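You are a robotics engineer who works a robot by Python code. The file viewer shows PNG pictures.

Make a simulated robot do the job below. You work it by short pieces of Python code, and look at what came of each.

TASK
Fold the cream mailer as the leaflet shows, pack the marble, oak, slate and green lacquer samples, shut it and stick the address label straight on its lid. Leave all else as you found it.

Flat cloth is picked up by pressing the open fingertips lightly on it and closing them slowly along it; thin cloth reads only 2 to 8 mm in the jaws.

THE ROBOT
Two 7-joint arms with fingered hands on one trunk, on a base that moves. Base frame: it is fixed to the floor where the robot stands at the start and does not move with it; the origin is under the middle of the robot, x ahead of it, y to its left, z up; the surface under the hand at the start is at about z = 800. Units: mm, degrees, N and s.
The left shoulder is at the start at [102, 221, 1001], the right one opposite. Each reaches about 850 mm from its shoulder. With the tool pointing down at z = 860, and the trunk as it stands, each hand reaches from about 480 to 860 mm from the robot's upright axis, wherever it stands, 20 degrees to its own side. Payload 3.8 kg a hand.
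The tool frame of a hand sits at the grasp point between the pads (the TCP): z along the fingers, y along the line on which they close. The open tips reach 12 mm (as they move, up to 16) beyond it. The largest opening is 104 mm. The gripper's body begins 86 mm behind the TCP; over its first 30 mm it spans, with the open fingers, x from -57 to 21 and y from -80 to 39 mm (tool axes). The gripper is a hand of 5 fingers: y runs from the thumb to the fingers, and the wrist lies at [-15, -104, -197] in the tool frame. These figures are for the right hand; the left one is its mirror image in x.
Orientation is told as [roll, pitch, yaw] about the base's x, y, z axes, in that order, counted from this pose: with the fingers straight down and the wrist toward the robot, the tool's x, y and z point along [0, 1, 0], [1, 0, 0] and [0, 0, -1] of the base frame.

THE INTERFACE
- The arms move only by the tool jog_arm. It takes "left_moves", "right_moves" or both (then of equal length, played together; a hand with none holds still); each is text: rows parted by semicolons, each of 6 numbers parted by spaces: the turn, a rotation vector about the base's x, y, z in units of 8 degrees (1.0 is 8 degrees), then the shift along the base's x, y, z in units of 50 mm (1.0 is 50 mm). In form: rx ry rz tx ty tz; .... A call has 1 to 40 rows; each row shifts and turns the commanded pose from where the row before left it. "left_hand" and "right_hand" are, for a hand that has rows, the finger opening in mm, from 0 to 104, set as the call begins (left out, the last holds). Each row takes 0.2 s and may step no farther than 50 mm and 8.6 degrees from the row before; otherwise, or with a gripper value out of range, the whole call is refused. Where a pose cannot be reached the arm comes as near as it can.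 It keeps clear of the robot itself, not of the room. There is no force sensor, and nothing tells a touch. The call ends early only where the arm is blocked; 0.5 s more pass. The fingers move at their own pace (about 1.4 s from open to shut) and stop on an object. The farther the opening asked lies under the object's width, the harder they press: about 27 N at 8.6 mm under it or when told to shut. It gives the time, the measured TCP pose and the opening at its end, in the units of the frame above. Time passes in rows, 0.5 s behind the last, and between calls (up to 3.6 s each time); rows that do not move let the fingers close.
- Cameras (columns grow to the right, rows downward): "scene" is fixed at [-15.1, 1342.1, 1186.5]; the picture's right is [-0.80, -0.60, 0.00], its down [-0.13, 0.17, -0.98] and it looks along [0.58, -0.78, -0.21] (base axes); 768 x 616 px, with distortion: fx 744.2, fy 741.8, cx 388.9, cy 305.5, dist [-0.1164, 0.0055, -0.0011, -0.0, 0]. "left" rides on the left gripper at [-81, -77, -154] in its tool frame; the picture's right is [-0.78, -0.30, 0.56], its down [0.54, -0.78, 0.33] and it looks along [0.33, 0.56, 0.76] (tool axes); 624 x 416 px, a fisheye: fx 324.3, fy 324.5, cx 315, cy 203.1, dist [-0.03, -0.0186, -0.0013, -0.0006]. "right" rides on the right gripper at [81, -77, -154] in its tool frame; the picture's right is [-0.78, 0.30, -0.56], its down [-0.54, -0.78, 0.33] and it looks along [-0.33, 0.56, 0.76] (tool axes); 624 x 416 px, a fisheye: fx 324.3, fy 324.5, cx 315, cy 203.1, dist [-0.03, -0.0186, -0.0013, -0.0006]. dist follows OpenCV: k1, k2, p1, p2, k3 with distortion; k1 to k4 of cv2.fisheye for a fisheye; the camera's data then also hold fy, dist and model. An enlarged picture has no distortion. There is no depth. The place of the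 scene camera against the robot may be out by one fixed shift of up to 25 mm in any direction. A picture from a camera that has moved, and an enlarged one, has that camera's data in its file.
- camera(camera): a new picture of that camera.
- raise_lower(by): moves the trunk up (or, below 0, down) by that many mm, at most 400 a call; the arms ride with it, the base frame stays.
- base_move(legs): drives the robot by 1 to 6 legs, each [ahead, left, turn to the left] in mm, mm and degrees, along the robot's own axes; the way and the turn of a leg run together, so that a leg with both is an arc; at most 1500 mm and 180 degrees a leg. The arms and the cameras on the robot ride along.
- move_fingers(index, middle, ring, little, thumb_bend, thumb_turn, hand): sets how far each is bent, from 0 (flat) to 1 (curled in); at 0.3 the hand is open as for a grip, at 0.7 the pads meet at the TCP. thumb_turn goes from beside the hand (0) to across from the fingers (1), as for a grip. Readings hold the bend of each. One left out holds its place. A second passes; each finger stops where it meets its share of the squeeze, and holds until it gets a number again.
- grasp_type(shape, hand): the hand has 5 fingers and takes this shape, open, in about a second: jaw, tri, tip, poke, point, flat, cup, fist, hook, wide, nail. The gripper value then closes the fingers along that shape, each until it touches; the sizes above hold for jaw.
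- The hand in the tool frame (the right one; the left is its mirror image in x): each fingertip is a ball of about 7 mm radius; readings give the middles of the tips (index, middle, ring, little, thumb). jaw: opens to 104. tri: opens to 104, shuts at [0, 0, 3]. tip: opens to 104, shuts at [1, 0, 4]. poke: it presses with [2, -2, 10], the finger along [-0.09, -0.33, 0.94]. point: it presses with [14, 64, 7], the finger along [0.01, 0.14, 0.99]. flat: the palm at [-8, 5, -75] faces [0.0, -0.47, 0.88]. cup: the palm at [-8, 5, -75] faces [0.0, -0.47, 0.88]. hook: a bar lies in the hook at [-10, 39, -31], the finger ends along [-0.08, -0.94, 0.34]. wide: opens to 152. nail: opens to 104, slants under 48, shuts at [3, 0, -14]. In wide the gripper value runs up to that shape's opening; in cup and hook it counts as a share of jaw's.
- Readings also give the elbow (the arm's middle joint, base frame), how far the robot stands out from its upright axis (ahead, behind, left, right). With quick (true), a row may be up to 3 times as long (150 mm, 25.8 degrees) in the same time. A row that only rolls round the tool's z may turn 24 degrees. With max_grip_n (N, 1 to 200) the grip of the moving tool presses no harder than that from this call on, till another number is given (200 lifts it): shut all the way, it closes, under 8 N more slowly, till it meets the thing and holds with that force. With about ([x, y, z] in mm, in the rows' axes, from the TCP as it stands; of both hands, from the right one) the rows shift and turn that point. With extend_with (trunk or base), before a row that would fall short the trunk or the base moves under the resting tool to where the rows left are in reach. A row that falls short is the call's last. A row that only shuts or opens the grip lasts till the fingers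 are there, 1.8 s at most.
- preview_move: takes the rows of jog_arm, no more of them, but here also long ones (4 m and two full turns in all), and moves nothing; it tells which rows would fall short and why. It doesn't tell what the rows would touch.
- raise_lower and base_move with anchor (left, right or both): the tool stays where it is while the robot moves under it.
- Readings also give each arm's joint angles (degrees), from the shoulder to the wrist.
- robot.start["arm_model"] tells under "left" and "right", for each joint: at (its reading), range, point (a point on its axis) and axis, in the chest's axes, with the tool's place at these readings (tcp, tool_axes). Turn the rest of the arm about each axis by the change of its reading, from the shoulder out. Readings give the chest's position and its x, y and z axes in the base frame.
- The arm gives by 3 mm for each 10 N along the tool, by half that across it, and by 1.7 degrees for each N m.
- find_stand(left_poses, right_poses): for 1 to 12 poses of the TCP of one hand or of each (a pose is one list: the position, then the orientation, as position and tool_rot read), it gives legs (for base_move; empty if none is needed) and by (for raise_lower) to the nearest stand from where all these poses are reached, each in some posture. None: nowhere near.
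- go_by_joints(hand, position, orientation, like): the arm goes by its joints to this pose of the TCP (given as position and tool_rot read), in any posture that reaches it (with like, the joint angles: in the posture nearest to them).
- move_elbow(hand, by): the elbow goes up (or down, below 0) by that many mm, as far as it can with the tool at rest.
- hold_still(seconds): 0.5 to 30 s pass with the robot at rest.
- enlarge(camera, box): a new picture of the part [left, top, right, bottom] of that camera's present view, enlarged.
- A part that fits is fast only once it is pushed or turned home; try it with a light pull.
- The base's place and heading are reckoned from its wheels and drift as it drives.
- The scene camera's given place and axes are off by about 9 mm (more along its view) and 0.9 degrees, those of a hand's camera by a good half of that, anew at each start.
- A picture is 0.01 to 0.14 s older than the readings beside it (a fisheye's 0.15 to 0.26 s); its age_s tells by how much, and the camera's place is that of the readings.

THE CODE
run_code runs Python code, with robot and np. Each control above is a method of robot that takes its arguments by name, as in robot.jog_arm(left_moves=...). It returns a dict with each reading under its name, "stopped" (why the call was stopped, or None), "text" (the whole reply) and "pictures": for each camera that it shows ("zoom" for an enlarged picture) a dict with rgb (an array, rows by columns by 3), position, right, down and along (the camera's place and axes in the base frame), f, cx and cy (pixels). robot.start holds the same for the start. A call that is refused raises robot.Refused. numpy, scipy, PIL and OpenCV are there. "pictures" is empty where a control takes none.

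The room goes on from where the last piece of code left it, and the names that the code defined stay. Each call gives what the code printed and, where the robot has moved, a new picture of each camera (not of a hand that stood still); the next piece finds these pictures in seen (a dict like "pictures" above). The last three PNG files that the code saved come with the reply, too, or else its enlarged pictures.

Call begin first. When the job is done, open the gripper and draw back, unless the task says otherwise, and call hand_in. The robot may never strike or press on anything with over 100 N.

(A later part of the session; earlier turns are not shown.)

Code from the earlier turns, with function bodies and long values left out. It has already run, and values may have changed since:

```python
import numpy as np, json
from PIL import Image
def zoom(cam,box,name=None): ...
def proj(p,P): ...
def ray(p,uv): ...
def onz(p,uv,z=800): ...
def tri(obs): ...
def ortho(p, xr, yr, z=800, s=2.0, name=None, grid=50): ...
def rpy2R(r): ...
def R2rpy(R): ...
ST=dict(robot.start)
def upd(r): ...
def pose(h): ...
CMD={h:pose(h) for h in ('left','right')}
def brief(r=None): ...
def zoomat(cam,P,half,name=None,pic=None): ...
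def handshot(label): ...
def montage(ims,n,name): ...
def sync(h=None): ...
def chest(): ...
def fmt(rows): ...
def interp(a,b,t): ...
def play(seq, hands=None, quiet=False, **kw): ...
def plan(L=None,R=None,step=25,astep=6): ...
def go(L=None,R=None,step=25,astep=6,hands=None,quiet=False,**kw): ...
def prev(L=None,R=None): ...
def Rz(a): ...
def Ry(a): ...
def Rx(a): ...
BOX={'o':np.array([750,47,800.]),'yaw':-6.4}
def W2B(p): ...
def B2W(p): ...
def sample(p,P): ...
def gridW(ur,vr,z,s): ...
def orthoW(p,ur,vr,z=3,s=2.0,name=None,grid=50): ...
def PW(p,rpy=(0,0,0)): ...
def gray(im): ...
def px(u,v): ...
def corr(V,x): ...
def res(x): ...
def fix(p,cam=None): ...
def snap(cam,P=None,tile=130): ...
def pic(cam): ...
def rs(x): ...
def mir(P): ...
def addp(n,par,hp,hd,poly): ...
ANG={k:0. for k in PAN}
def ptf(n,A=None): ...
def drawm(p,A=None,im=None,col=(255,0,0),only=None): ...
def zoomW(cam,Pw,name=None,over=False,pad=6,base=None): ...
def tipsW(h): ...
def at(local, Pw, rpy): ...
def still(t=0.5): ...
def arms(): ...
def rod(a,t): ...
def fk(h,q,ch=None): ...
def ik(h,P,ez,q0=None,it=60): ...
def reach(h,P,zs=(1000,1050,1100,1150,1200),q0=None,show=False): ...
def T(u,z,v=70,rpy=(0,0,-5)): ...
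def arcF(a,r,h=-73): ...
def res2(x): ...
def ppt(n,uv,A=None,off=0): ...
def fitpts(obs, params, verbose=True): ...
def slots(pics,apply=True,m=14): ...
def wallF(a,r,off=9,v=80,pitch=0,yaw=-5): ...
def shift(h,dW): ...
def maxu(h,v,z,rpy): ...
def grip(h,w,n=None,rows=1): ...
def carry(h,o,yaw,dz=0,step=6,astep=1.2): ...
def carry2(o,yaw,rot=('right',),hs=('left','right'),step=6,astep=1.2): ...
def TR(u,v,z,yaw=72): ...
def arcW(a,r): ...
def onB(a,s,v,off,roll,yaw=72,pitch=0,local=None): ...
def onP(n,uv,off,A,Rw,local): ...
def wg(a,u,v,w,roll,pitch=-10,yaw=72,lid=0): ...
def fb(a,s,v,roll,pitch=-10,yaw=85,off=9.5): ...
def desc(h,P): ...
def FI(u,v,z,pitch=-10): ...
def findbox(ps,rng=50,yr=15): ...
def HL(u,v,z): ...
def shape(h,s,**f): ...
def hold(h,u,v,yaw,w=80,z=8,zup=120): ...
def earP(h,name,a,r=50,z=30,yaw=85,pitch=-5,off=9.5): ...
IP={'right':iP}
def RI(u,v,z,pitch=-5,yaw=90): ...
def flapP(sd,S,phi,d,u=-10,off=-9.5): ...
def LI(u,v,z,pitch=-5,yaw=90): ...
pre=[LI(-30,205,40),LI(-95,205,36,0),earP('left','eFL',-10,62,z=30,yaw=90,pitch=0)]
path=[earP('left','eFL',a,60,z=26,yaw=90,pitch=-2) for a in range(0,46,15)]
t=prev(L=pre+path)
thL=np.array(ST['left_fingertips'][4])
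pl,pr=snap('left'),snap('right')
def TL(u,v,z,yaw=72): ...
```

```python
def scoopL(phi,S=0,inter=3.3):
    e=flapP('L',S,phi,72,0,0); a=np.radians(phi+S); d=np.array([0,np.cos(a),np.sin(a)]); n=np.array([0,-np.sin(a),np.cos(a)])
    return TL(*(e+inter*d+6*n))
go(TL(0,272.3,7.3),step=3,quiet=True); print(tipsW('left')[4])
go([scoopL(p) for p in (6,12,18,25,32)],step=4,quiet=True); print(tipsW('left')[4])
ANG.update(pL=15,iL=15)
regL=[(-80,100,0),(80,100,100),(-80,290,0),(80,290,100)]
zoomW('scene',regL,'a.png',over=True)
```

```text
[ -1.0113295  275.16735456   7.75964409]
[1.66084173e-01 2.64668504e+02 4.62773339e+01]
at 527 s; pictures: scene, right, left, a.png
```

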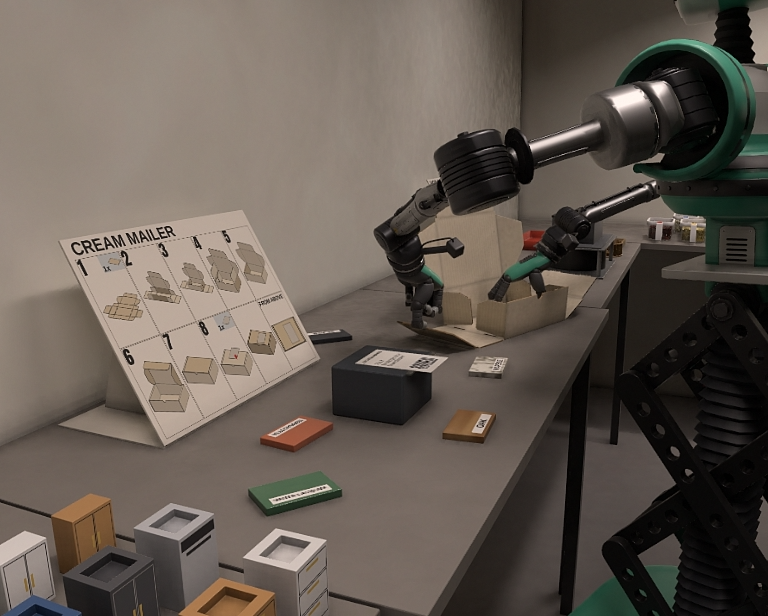

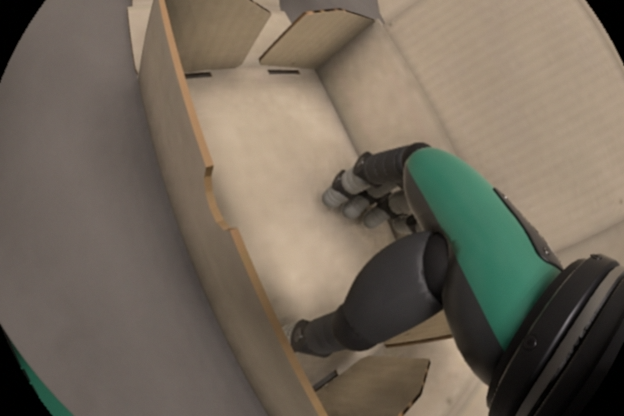

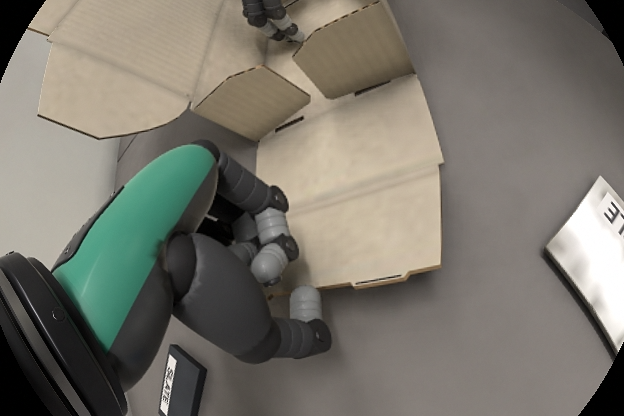

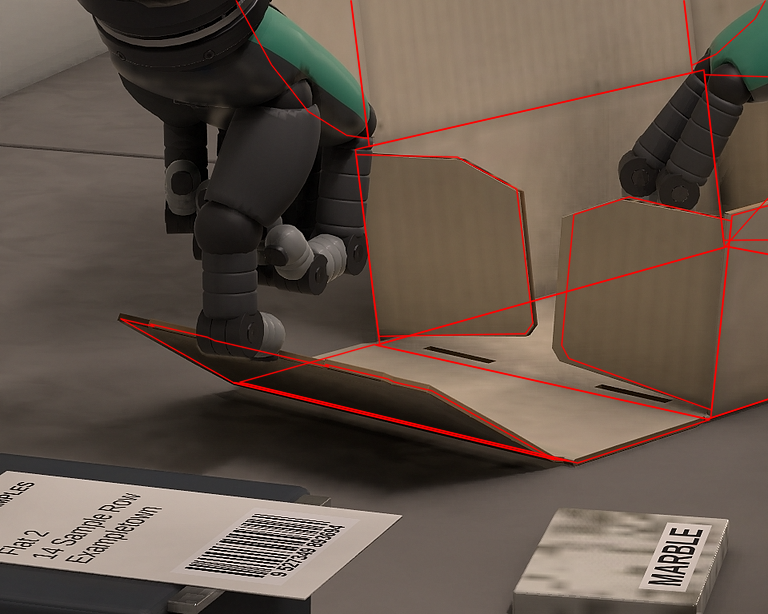

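```python
go([scoopL(p) for p in range(38,86,7)],step=4,quiet=True); print(tipsW('left')[4])
ANG.update(pL=40,iL=40)
zoomW('scene',regL,'a.png',over=True)
go([scoopL(75,inter=22),TL(0,290,100)],step=8,quiet=True); still(1)
ANG.update(pL=13,iL=13)
zoomW('scene',regL,'b.png',over=True)
```

```text
[ -0.67002776 204.77710891  84.75980829]
at 536 s; pictures: scene, left, a.png, b.png
```

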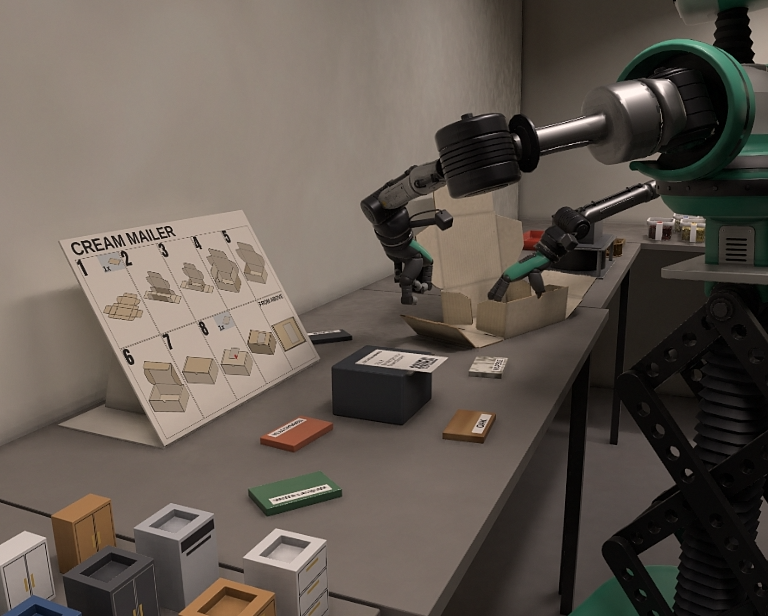

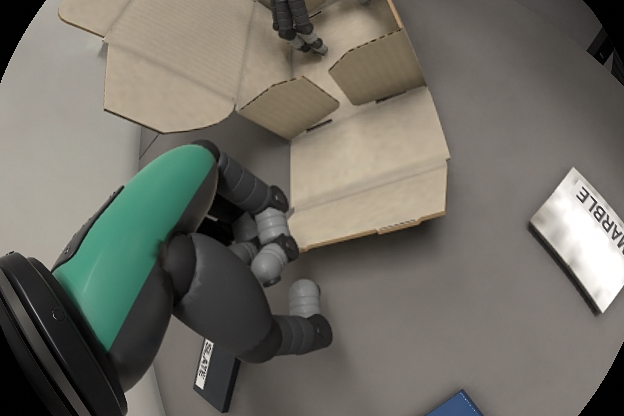

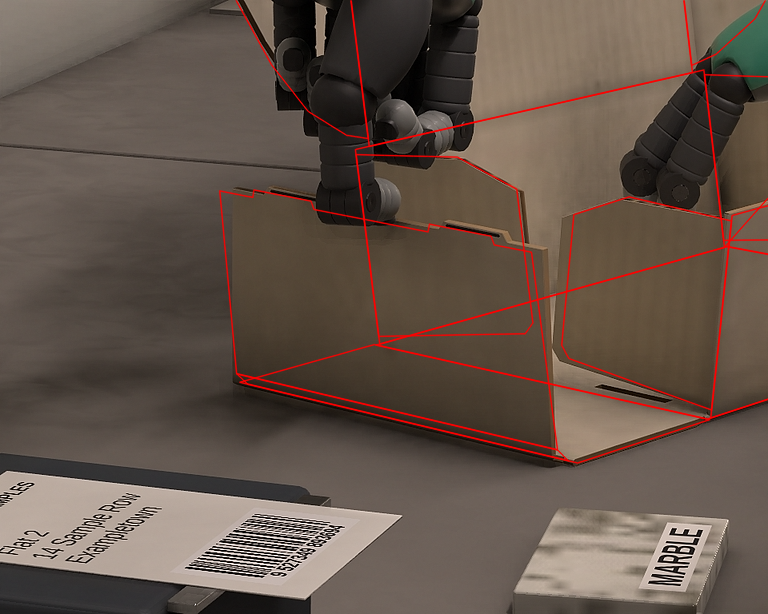

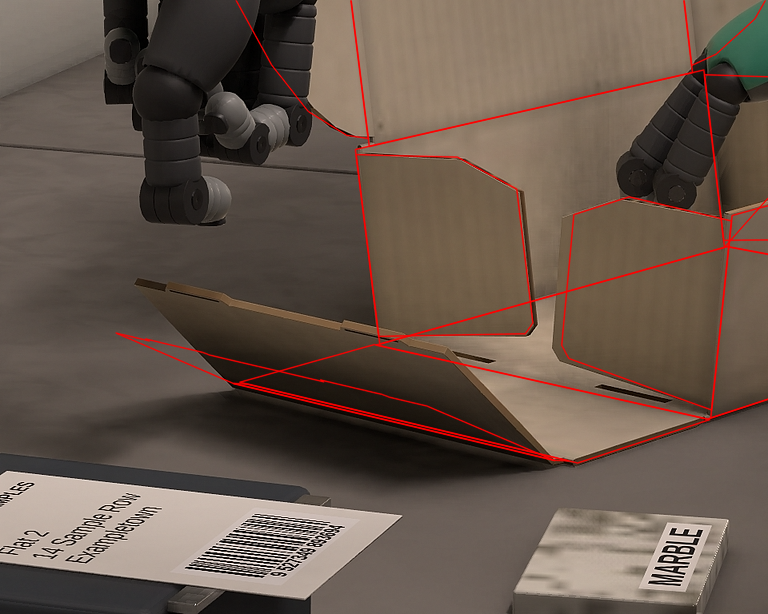

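```python
ANG.update(pL=21.5,iL=21.5)
go(PW((0,370,110),(0,0,-88)),quiet=True)
T_=shape('left','flat'); still(1); mL=np.array(ST['left_fingertips'][1]); print(mL); sync('left')
def LM(P,pitch=-5): return at(mL,P,(0,pitch,-90))
st=[(0,50,38),(10,50,42),(22,50,45),(34,52,45),(46,54,45),(58,56,45),(70,58,45),(80,60,45),(89,62,45)]
pre=[LM((0,275,45)),LM((0,262,20))]
path=[LM(flapP('L',S,ph,d,0)) for S,ph,d in st]
for P in pre+path[:1]: desc('left',P)
t=prev(L=pre+path)
if 'every row' in t:
    go(pre,step=12,quiet=True); go(path[:6],step=7)
    ANG.update(SL=58,pL=28,iL=28)
    regL=[(-80,20,0),(80,20,160),(-80,230,0),(80,230,160)]
    zoomW('scene',regL,'a.png',over=True)
    pl,pr=snap('left'),snap('right'); Image.fromarray(np.hstack([drawm(pl),drawm(pr)])).save('c.png')
```

```text
left flat [[-10.6, 95.8, -23.9], [10.7, 105.9, -19.7], [32.6, 97.8, -24.6], [55.1, 75.9, -35.5], [-40.0, 56.6, -46.9]]
[ 10.7 105.9 -19.7]
e0 j6/36 wrist [ 758.  492. 1004.] W [  4. 500. 204.] camW [-92. 469. 163.] tips [[-21.0, 285.0, 48.0], [0.0, 275.0, 45.0], [-51.0, 327.0, 67.0]]
e0 j6/41 wrist [756. 479. 979.] W [  4. 487. 179.] camW [-92. 456. 138.] tips [[-21.0, 272.0, 23.0], [0.0, 262.0, 20.0], [-51.0, 314.0, 42.0]]
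e0 j6/44 wrist [751. 446. 986.] W [  4. 453. 186.] camW [-92. 422. 146.] tips [[-21.0, 238.0, 31.0], [0.0, 228.0, 28.0], [-51.0, 280.0, 50.0]]
PREV 12 every row is in reach
left fingertips at the last pose, as now bent (base frame): [[675.0, 86.0, 918.0], [695.0, 73.0, 913.0], [718.0, 78.0, 918.0], [743.0, 97.0, 928.0], [652.0, 132.0, 937.0]]
t=548.2 stop=None
 l p=[708.4, 245.6, 890.5] rot=[0.0, -4.8, -98.3] w=0.1 err=[1.2 0.8 0.4] aerr=[ 0.2 -0.  -0.2]
 r p=[668.5, -38.1, 815.0] rot=[-0.2, -0.7, 31.8] w=78.8 err=[1.1 1.6 9. ] aerr=[ 0.2 -0.7  0.1]
at 548 s; pictures: scene, left, a.png, c.png
```

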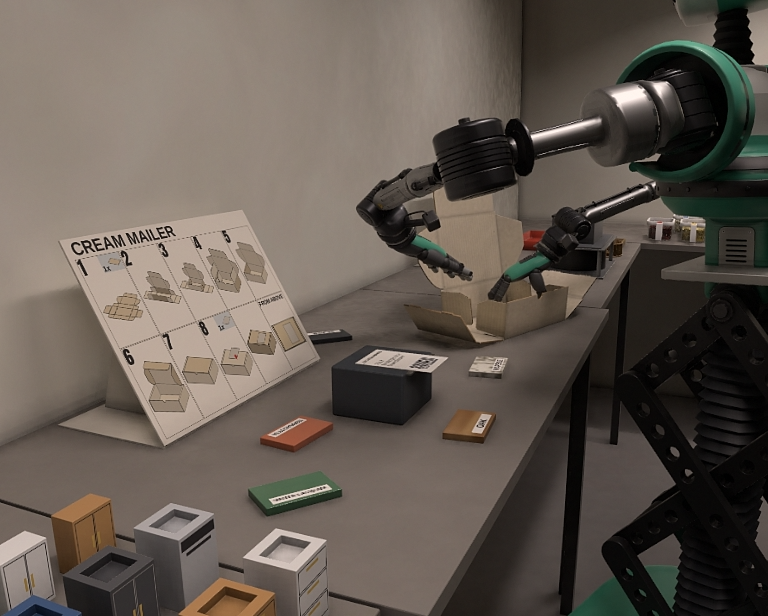

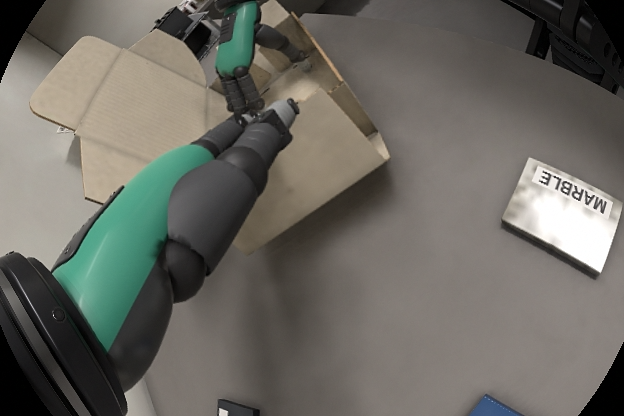

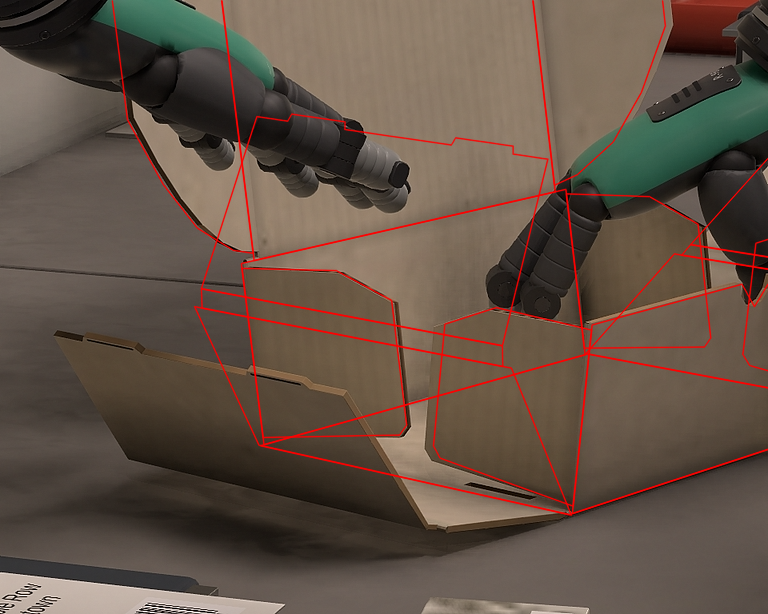

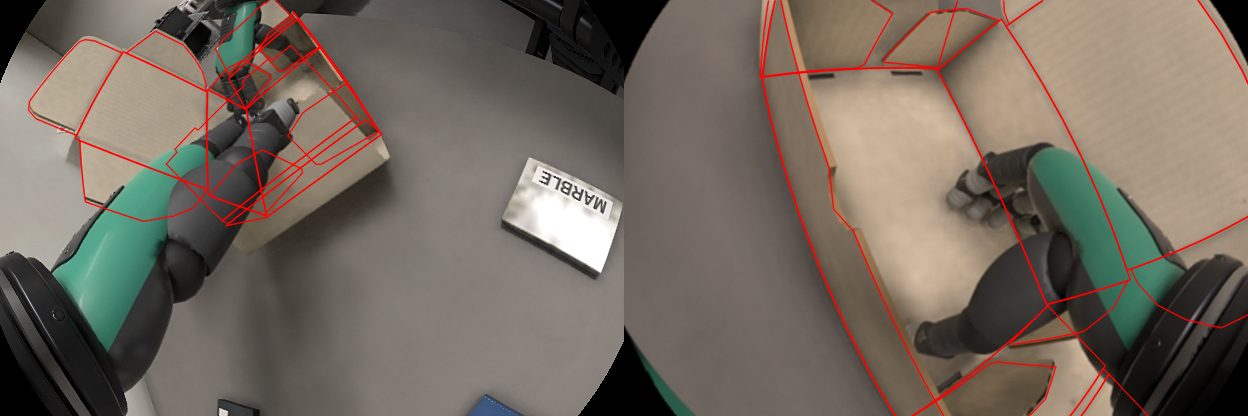

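```python
go([LM((0,290,110)),LM((0,285,30))],step=20,quiet=True); still(); sync('left')
ANG.update(SL=9,pL=25,iL=25)
zs=zoomW('scene',regL,'b.png',over=True)
def sideP(sd,S,r,u=0,off=-9.5):
    A=dict(ANG); A['S'+sd]=S; sg=1 if sd=='L' else -1
    P=ppt('S'+sd,(u,sg*(113+r)),A,off); P[2]=max(P[2],8.5); return P
go([LM((0,225,9.5))],step=12,quiet=True)
go([LM((0,196,8.5)),LM((0,186,9))]+[LM(sideP('L',S,r)) for S,r in ((20,68),(30,66),(40,64),(50,64))],step=6)
ANG.update(SL=50)
zoomW('scene',regL,'a.png',over=True)
```

```text
t=557.1 stop=None
 l p=[709.0, 263.6, 816.5] rot=[0.1, -4.5, -98.1] w=96.0 err=[-0.6  1.8  0.9] aerr=[ 0.5 -0.2  0. ]
 r p=[669.3, -38.2, 814.2] rot=[-0.2, -0.7, 31.8] w=79.4 err=[1.9 1.5 8.2] aerr=[ 0.2 -0.7  0.1]
at 557 s; pictures: scene, left, b.png, a.png
```

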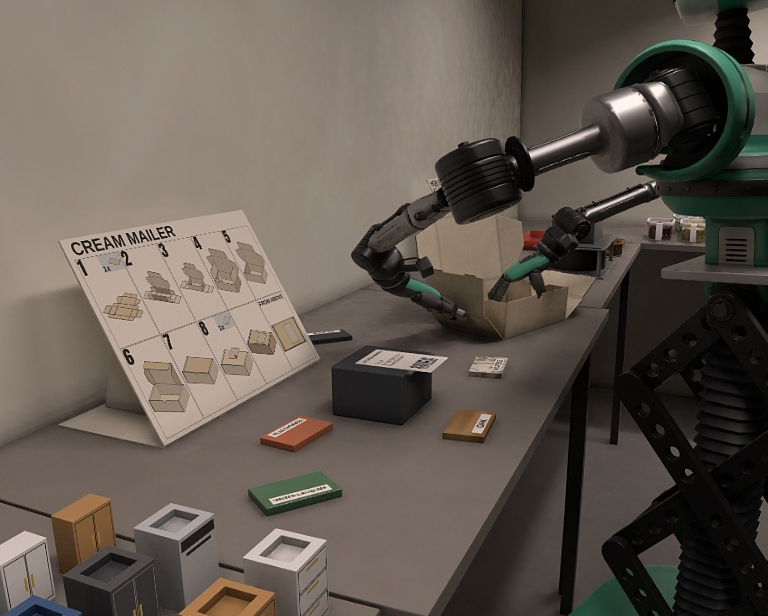

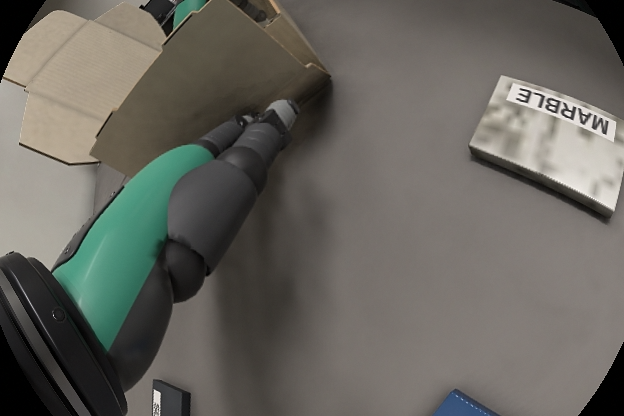

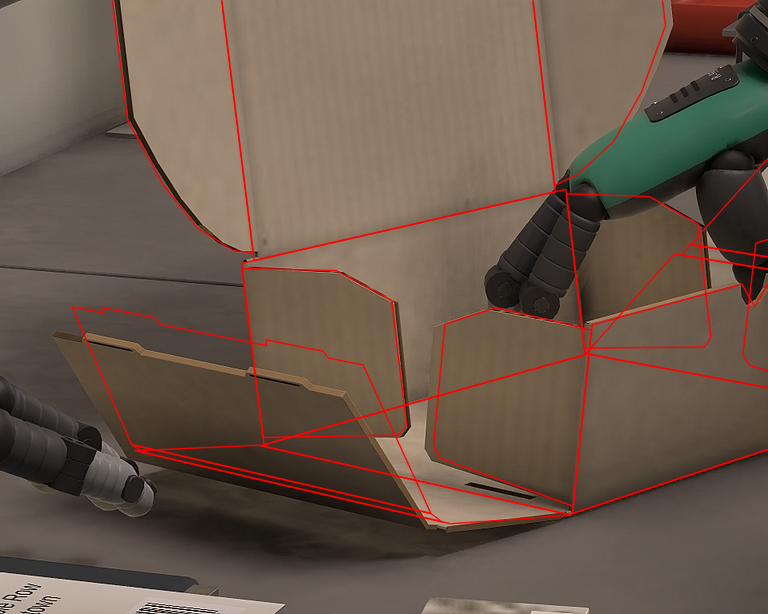

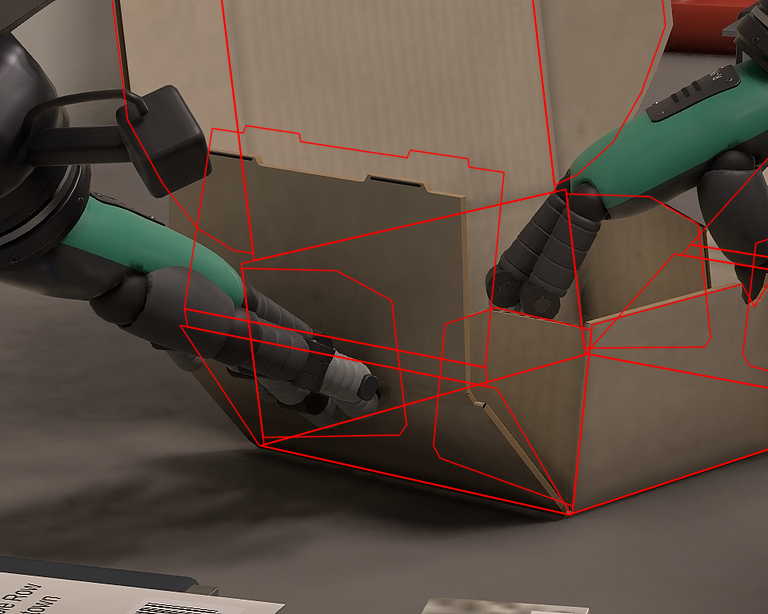

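```python
print(ST['left_fingertips'],tipsW('left'))
go([LM(sideP('L',S,60,off=-8.5)) for S in (60,70,80,88)],step=6); print(ST['left_fingertips'],tipsW('left'))
ANG.update(SL=88,pL=22,iL=22)
zs=zoomW('scene',regL,'a.png',over=True)
pl,pr=snap('left'),snap('right'); Image.fromarray(np.hstack([drawm(pl),drawm(pr)])).save('c.png')
```

```text
[[-11.8, 95.4, -23.3], [10.0, 103.4, -15.0], [33.5, 96.8, -23.3], [55.1, 75.9, -35.5], [-41.0, 55.7, -47.0]] [[-23.32545399 173.57940865  47.19260484]
 [ -1.50551829 164.96972779  39.58380721]
 [ 21.97535196 172.21875185  47.38126723]
 [ 43.54015325 194.02820739  57.94142795]
 [-52.5931314  214.99389159  67.65387708]]
t=559.4 stop=None
 l p=[704.7, 224.8, 832.9] rot=[0.0, -4.7, -98.3] w=0.3 err=[0.5 0.4 0.6] aerr=[ 0.3 -0.  -0.2]
 r p=[669.1, -38.1, 814.0] rot=[-0.2, -0.6, 31.8] w=79.3 err=[1.7 1.6 8. ] aerr=[ 0.1 -0.6  0.1]
[[-11.8, 95.4, -23.3], [9.5, 108.0, -23.3], [33.2, 98.3, -24.3], [55.1, 75.9, -35.5], [-41.0, 55.7, -47.0]] [[-22.37536103 134.7123653   63.93858484]
 [ -1.11129184 122.09398745  64.97101004]
 [ 22.61643972 131.77562048  65.1728439 ]
 [ 44.58269272 154.95540401  74.49976004]
 [-51.45676189 176.30399053  84.30593211]]
at 559 s; pictures: scene, left, a.png, c.png
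```

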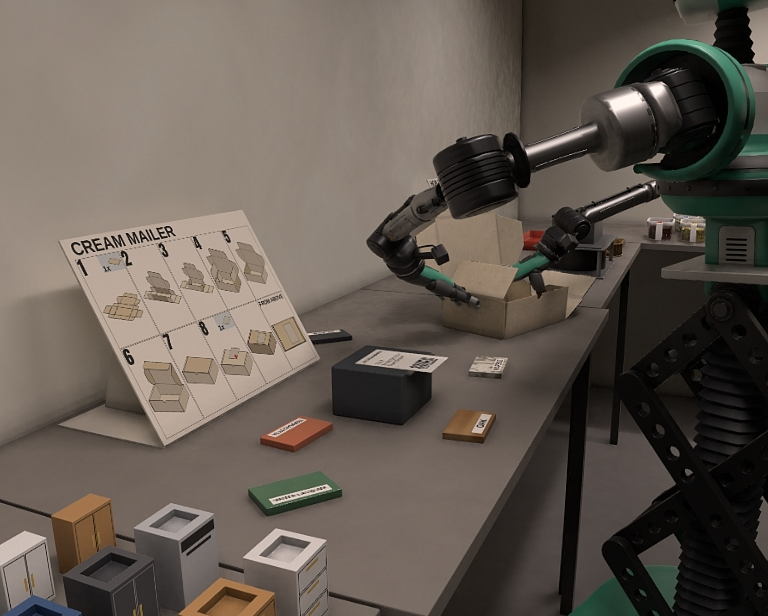

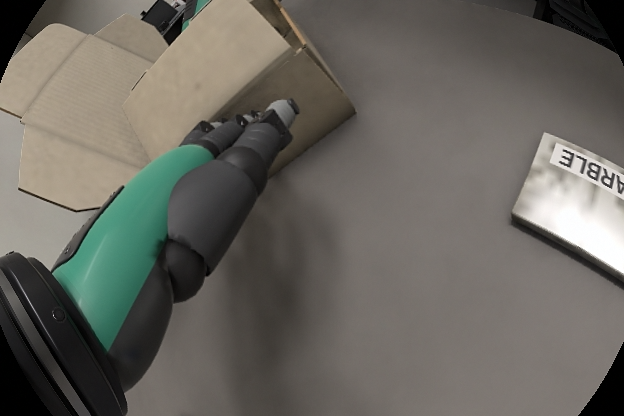

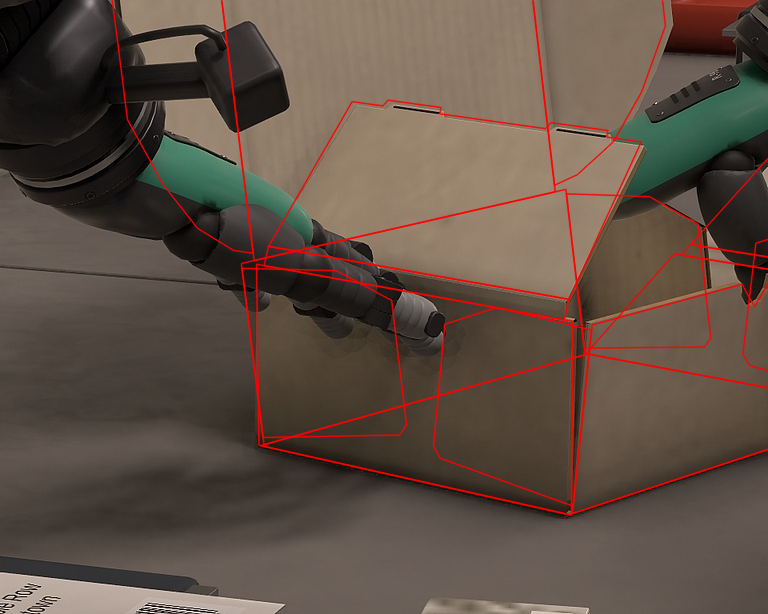

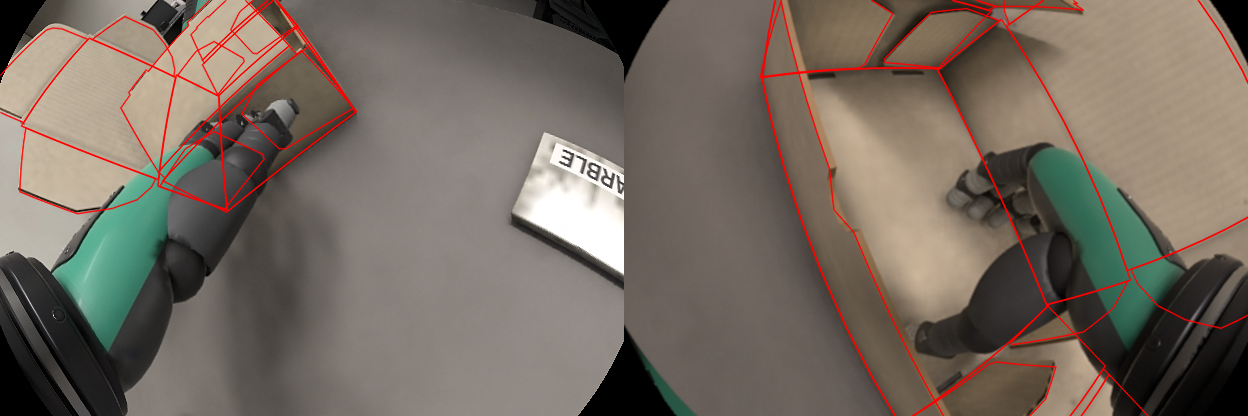

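```python
go([LM(sideP('L',S,62,off=-9.5)) for S in (75,60,45)]+[LM((0,250,60)),LM((0,280,170))],step=10,quiet=True); still(1)
ANG.update(SL=55)
zs=zoomW('scene',regL,'a.png',over=True)
go(R=shift('right',(0,0,16)),step=6,quiet=True); sync()
go(R=[shift('right',(-5,0,110)),PW((-20,-200,190),(0,0,70)),PW((0,-380,130),(0,0,88))],quiet=True)
upd(robot.grasp_type(shape='jaw',hand='left')); shape('right','flat'); still(1); sync(); mR=np.array(ST['right_fingertips'][1]); print(mR)
path=[PW((-30,200,230),(0,0,-60)),PW((-10,40,190),(0,0,-25))]
t=prev(L=path)
if 'every row' in t: go(path,quiet=True,hands={'left':80}); still(); sync()
pl,pr=snap('left'),snap('right'); slots([pl,pr]); Image.fromarray(np.hstack([drawm(pl),drawm(pr)])).save('c.png')
```

```text
right flat [[10.7, 95.7, -25.0], [-10.8, 106.1, -18.5], [-32.0, 97.0, -23.3], [-56.1, 76.5, -35.5], [40.1, 57.2, -46.7]]
[-10.8 106.1 -18.5]
PREV 7 every row is in reach
left fingertips at the last pose, as now bent (base frame): [[725.0, 1.0, 988.0], [734.0, 15.0, 987.0], [744.0, 29.0, 991.0], [747.0, 44.0, 1009.0], [628.0, 69.0, 988.0]]
left (41, 107) 0.7 0.2 c=0.83
left (-41, 107) 0.0 0.8 c=0.78
left (41, -107) -0.7 -0.2 c=0.77
right (-41, -107) -4.7 -1.2 c=0.80
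shift [-1.17 -0.08 -0.68]
at 580 s; pictures: scene, right, left, a.png, c.png
```

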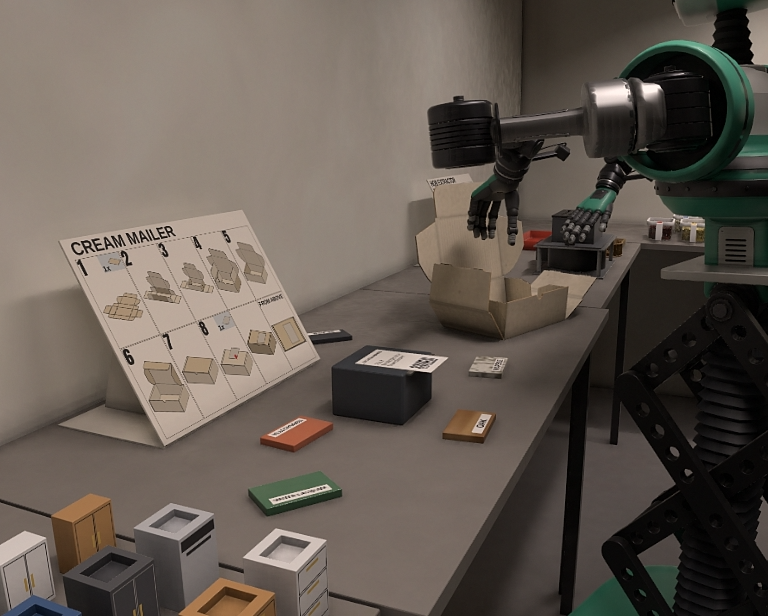

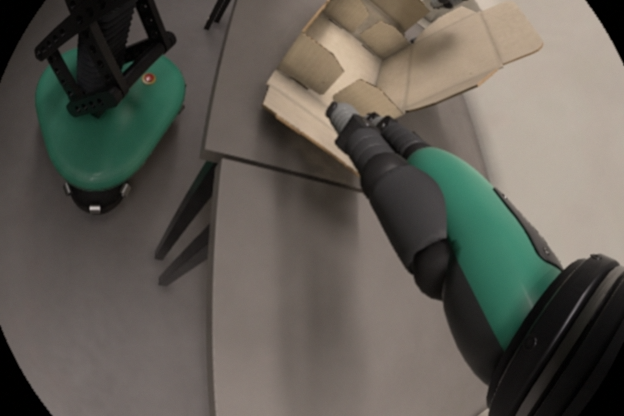

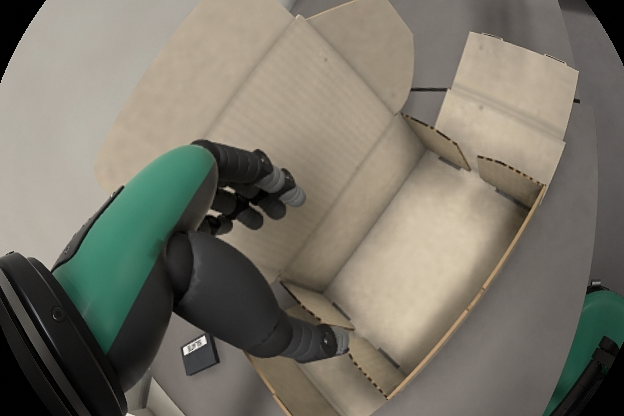

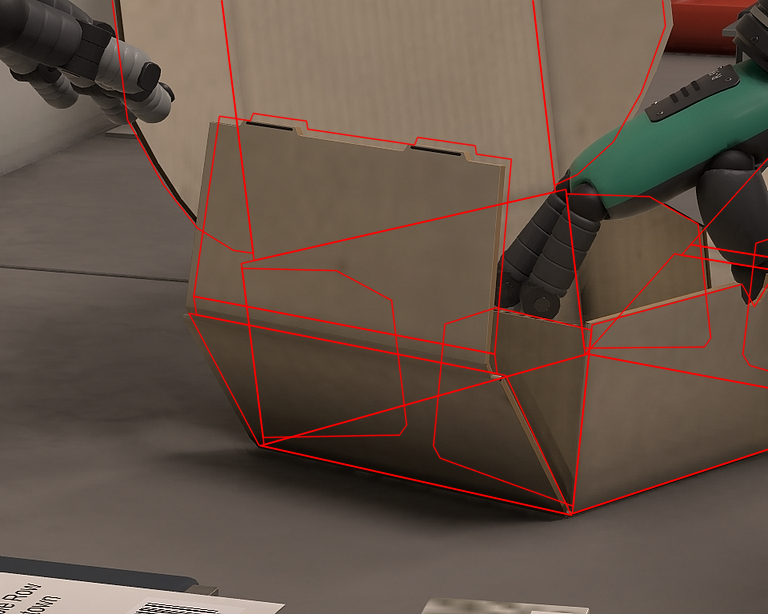

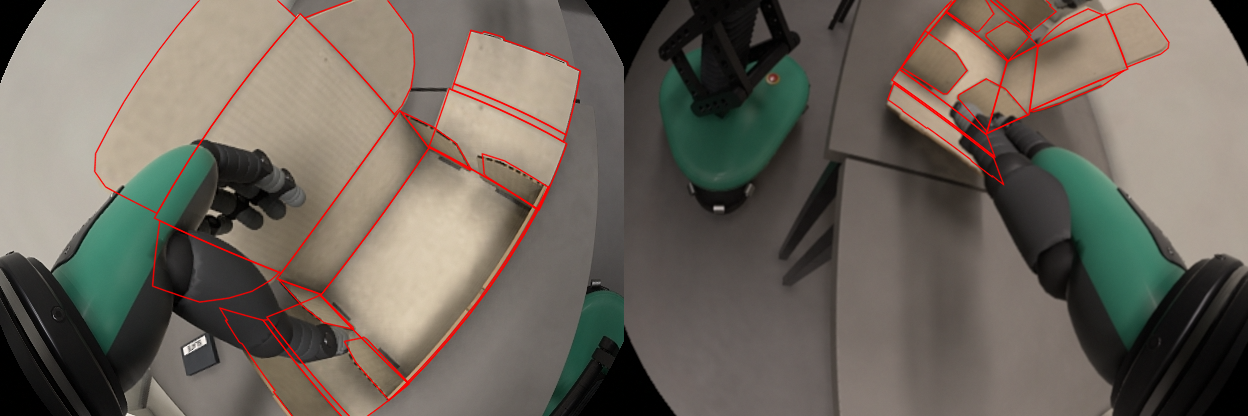

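```python
BOX.update(o=W2B([1.0,0.2,0]),yaw=BOX['yaw']+0.55); ANG.update(SL=53,F=87)
go([PW((0,35,110),(0,0,-12)),PW((5,35,24),(0,0,-12))],quiet=True); still(); sync('left')
go([PW((13,35,17),(0,0,-12)),PW((14,35,7),(0,0,-12))],step=3,quiet=True); print(tipsW('left'))
pl,pr=snap('left'),snap('right'); Image.fromarray(np.hstack([drawm(pl),drawm(pr)])).save('c.png')
zs=zoomW('scene',[(-77,200,0),(130,-100,300),(130,100,300),(0,-250,0)],'b.png',True)
```

```text
[[ 56.36132993  17.60204222  10.30866509]
 [ 60.01147399  34.71575843  11.23988242]
 [ 65.06154473  49.2885386   13.9804779 ]
 [ 68.50126355  65.39859417  29.51027004]
 [-33.83694117  42.156231    10.96722798]]
at 585 s; pictures: scene, left, c.png, b.png
```

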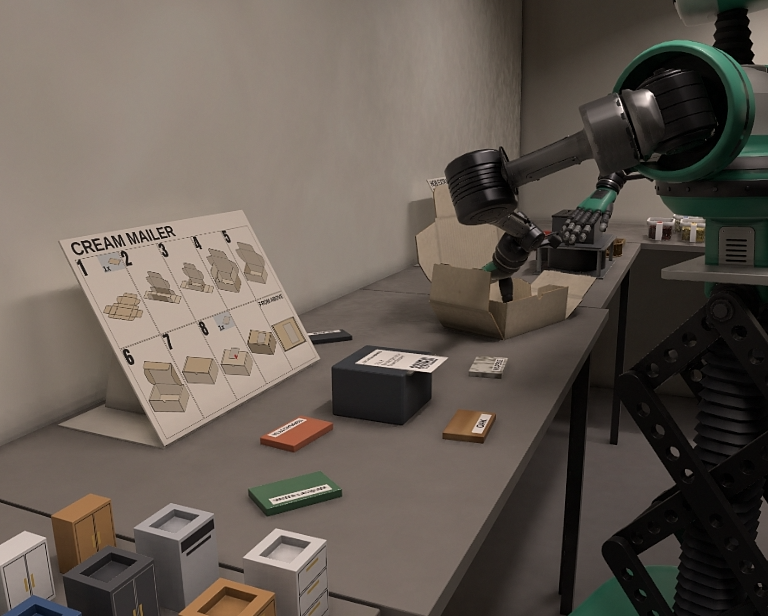

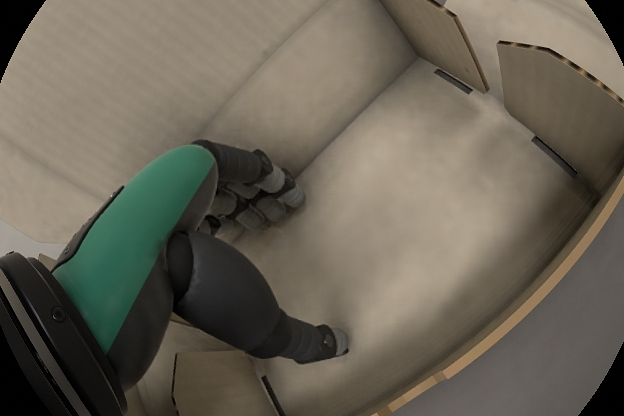

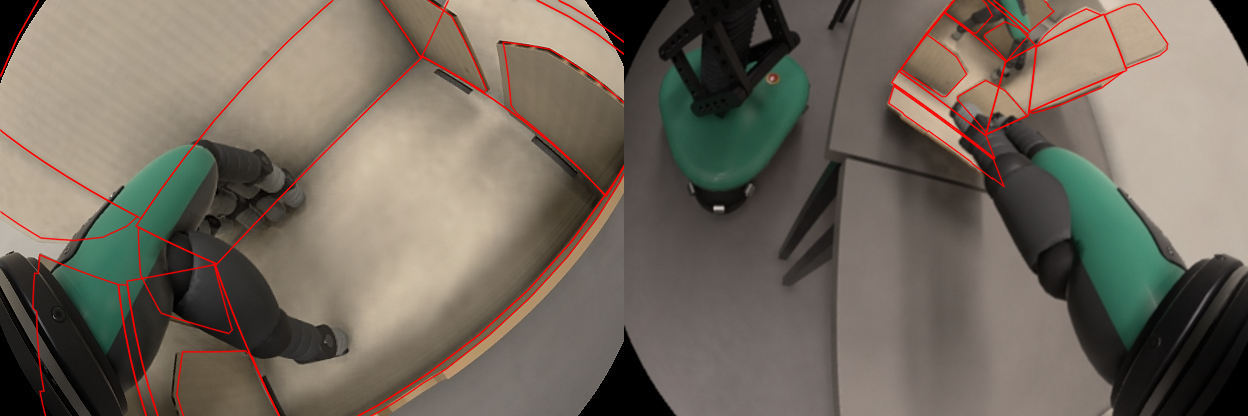

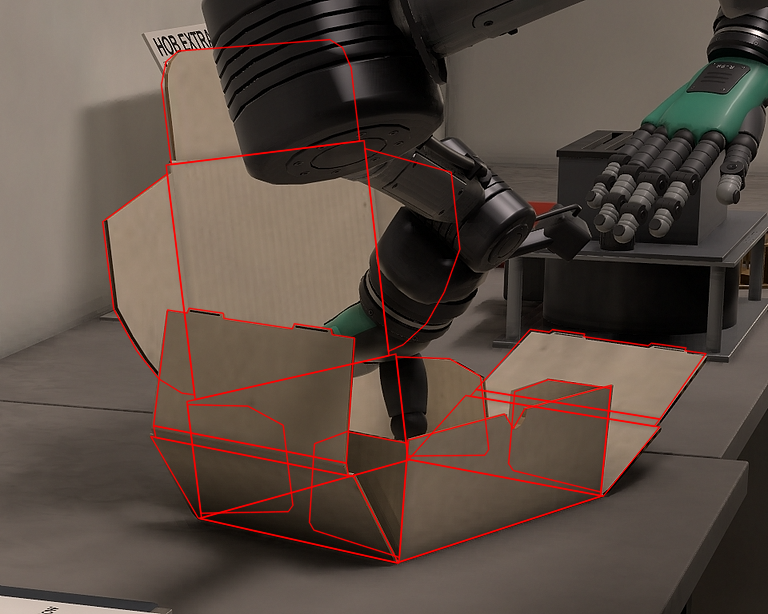

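```python
mid=np.array([11,47,4.]); Pm=B2W(CMD['left'][0]+CMD['left'][1]@mid)
go(at(mid,Pm+[3,0,0],(0,5,-12)),step=2,astep=2,quiet=True); print(tipsW('left'))
pl=snap('left'); slots([pl])
zs=zoomW('scene',[(-77,200,0),(130,-100,300),(130,100,300),(0,-250,0)],'b.png',True)
```

```text
[[ 57.4712338   18.21165421  10.92089857]
 [ 60.60600039  35.53986454  11.26202167]
 [ 65.95046232  51.26785212  14.33564062]
 [ 71.37968468  65.64790912  29.81393204]
 [-32.23536936  43.32889077  18.72601083]]
left (41, -107) -1.0 0.5 c=0.79
too few slots
at 586 s; pictures: scene, left, b.png
```

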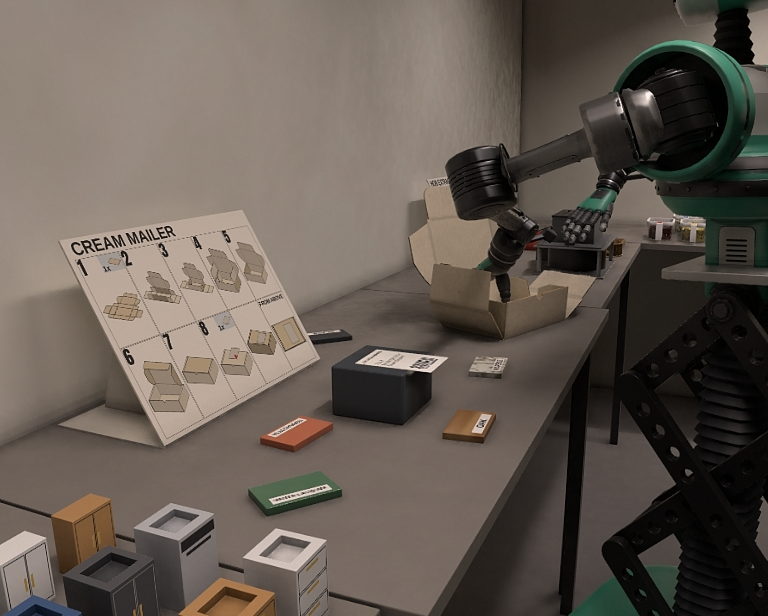

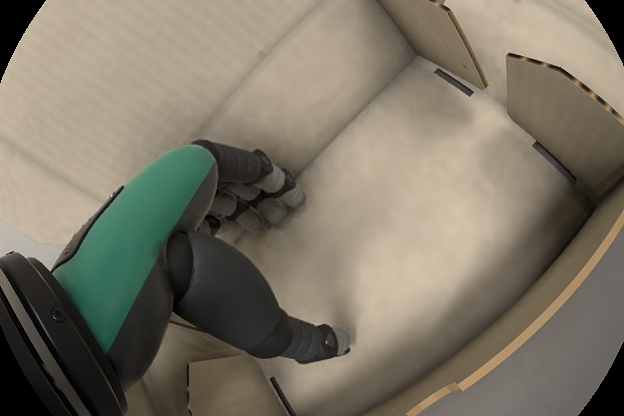

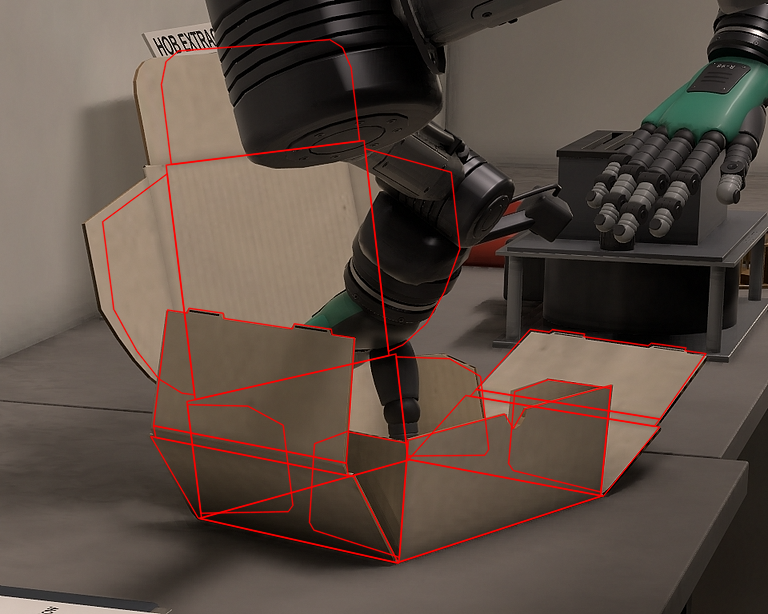

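```python
ANG['B']=75
def RM(P,pitch=-5): return at(mR,P,(0,pitch,90))
pre=[RM((0,-275,90),-10),RM((0,-265,22),-12),RM((0,-200,20),-12)]
path=[RM(sideP('R',S,r),p) for S,r,p in ((30,64,-12),(42,62,-10),(54,60,-8),(66,60,-5),(78,60,-5),(87,60,-5))]
for P in pre: desc('right',P)
t=prev(R=pre+path)
if 'every row' in t:
    go(R=pre,step=12,quiet=True); go(R=path,step=6)
    ANG.update(SR=86,pR=1,iR=1)
    regR=[(-80,0,0),(100,0,200),(-80,-200,0),(100,-200,200)]
    zoomW('scene',regR,'a.png',over=True)
    pl,pr=snap('left'),snap('right'); Image.fromarray(np.hstack([drawm(pl),drawm(pr)])).save('c.png')
```

```text
e0 j6/23 wrist [ 613. -511. 1030.] W [   4. -513.  230.] camW [ -92. -479.  192.] tips [[-21.0, -286.0, 95.0], [0.0, -275.0, 90.0], [-51.0, -328.0, 109.0]]
e0 j6/30 wrist [ 614. -505.  953.] W [   4. -508.  153.] camW [ -92. -472.  116.] tips [[-21.0, -277.0, 26.0], [0.0, -265.0, 22.0], [-51.0, -319.0, 39.0]]
e0 j5/34 wrist [ 623. -441.  951.] W [   4. -443.  151.] camW [ -92. -407.  114.] tips [[-21.0, -212.0, 24.0], [0.0, -200.0, 20.0], [-51.0, -254.0, 37.0]]
PREV 12 every row is in reach
right fingertips at the last pose, as now bent (base frame): [[642.0, -134.0, 866.0], [665.0, -127.0, 861.0], [685.0, -139.0, 865.0], [704.0, -164.0, 875.0], [606.0, -170.0, 885.0]]
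t=594.5 stop=None
 l p=[704.3, 28.7, 818.5] rot=[0.2, 3.8, -20.2] w=79.9 err=[-0.6 -1.2  7.4] aerr=[-0.2 -1.2  0.1]
 r p=[639.7, -228.1, 834.4] rot=[0.1, -5.1, 81.6] w=0.0 err=[ 0.9 -0.2  1.2] aerr=[ 0.1  0.1 -0.1]
at 595 s; pictures: scene, right, a.png, c.png
```

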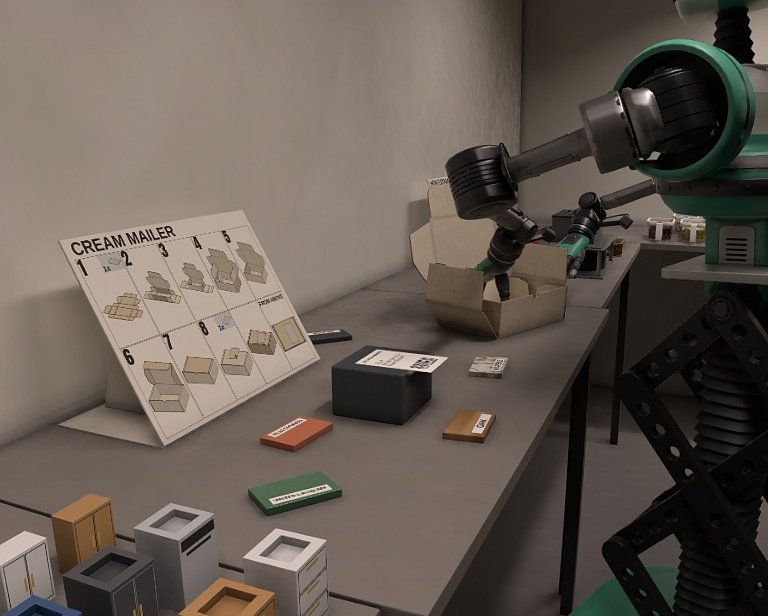

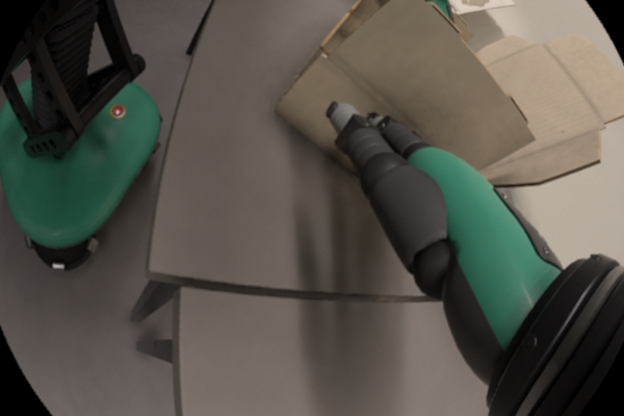

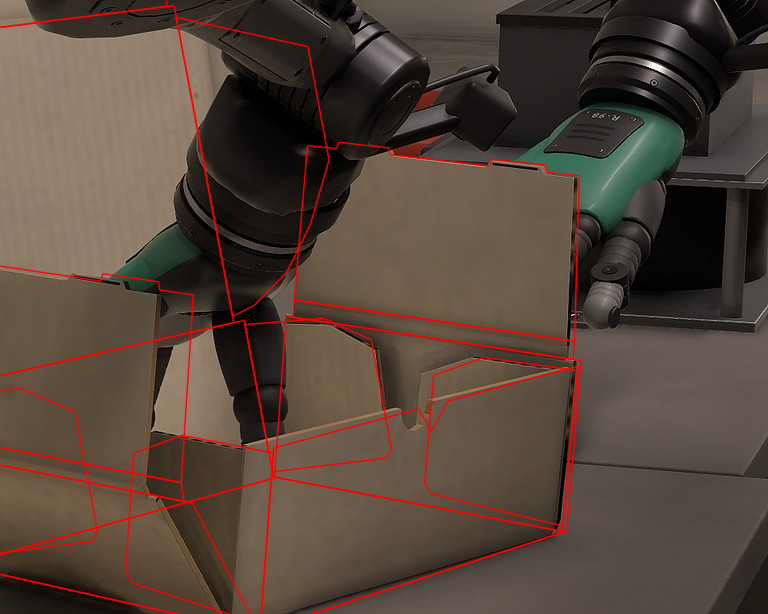

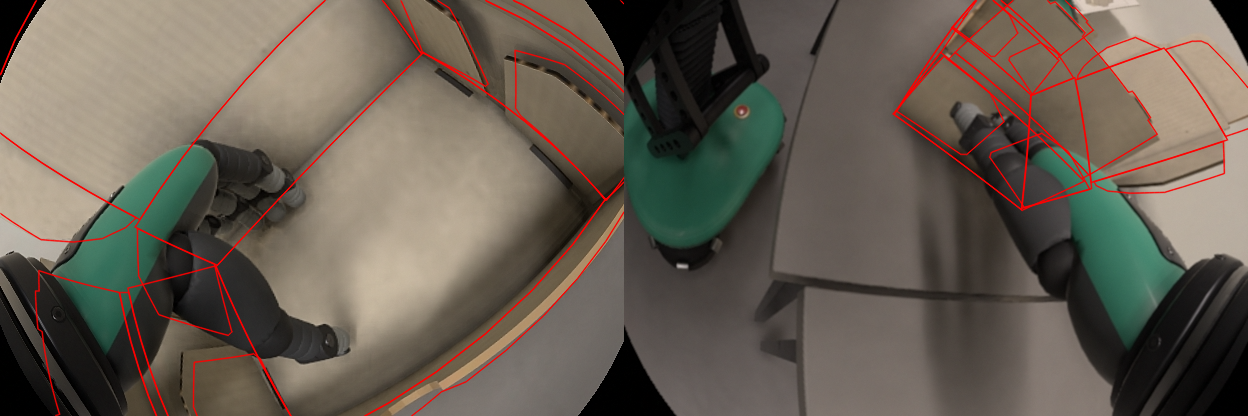

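```python
zs=zoomW('scene',[(-90,150,0),(100,150,150),(-90,-150,0),(100,-150,150)],'a.png',over=True)
slots([pl],apply=False)
zl=zoomW('left',[(-77,-111,0),(77,-111,0),(77,-111,70),(-77,-111,70)],'b.png',over=True)
```

```text
left (-41, 107) 10.0 5.2 c=0.77
left (41, -107) 0.3 1.2 c=0.86
shift [ 5.17  3.17 -2.61]
at 595 s; pictures: a.png, b.png
```

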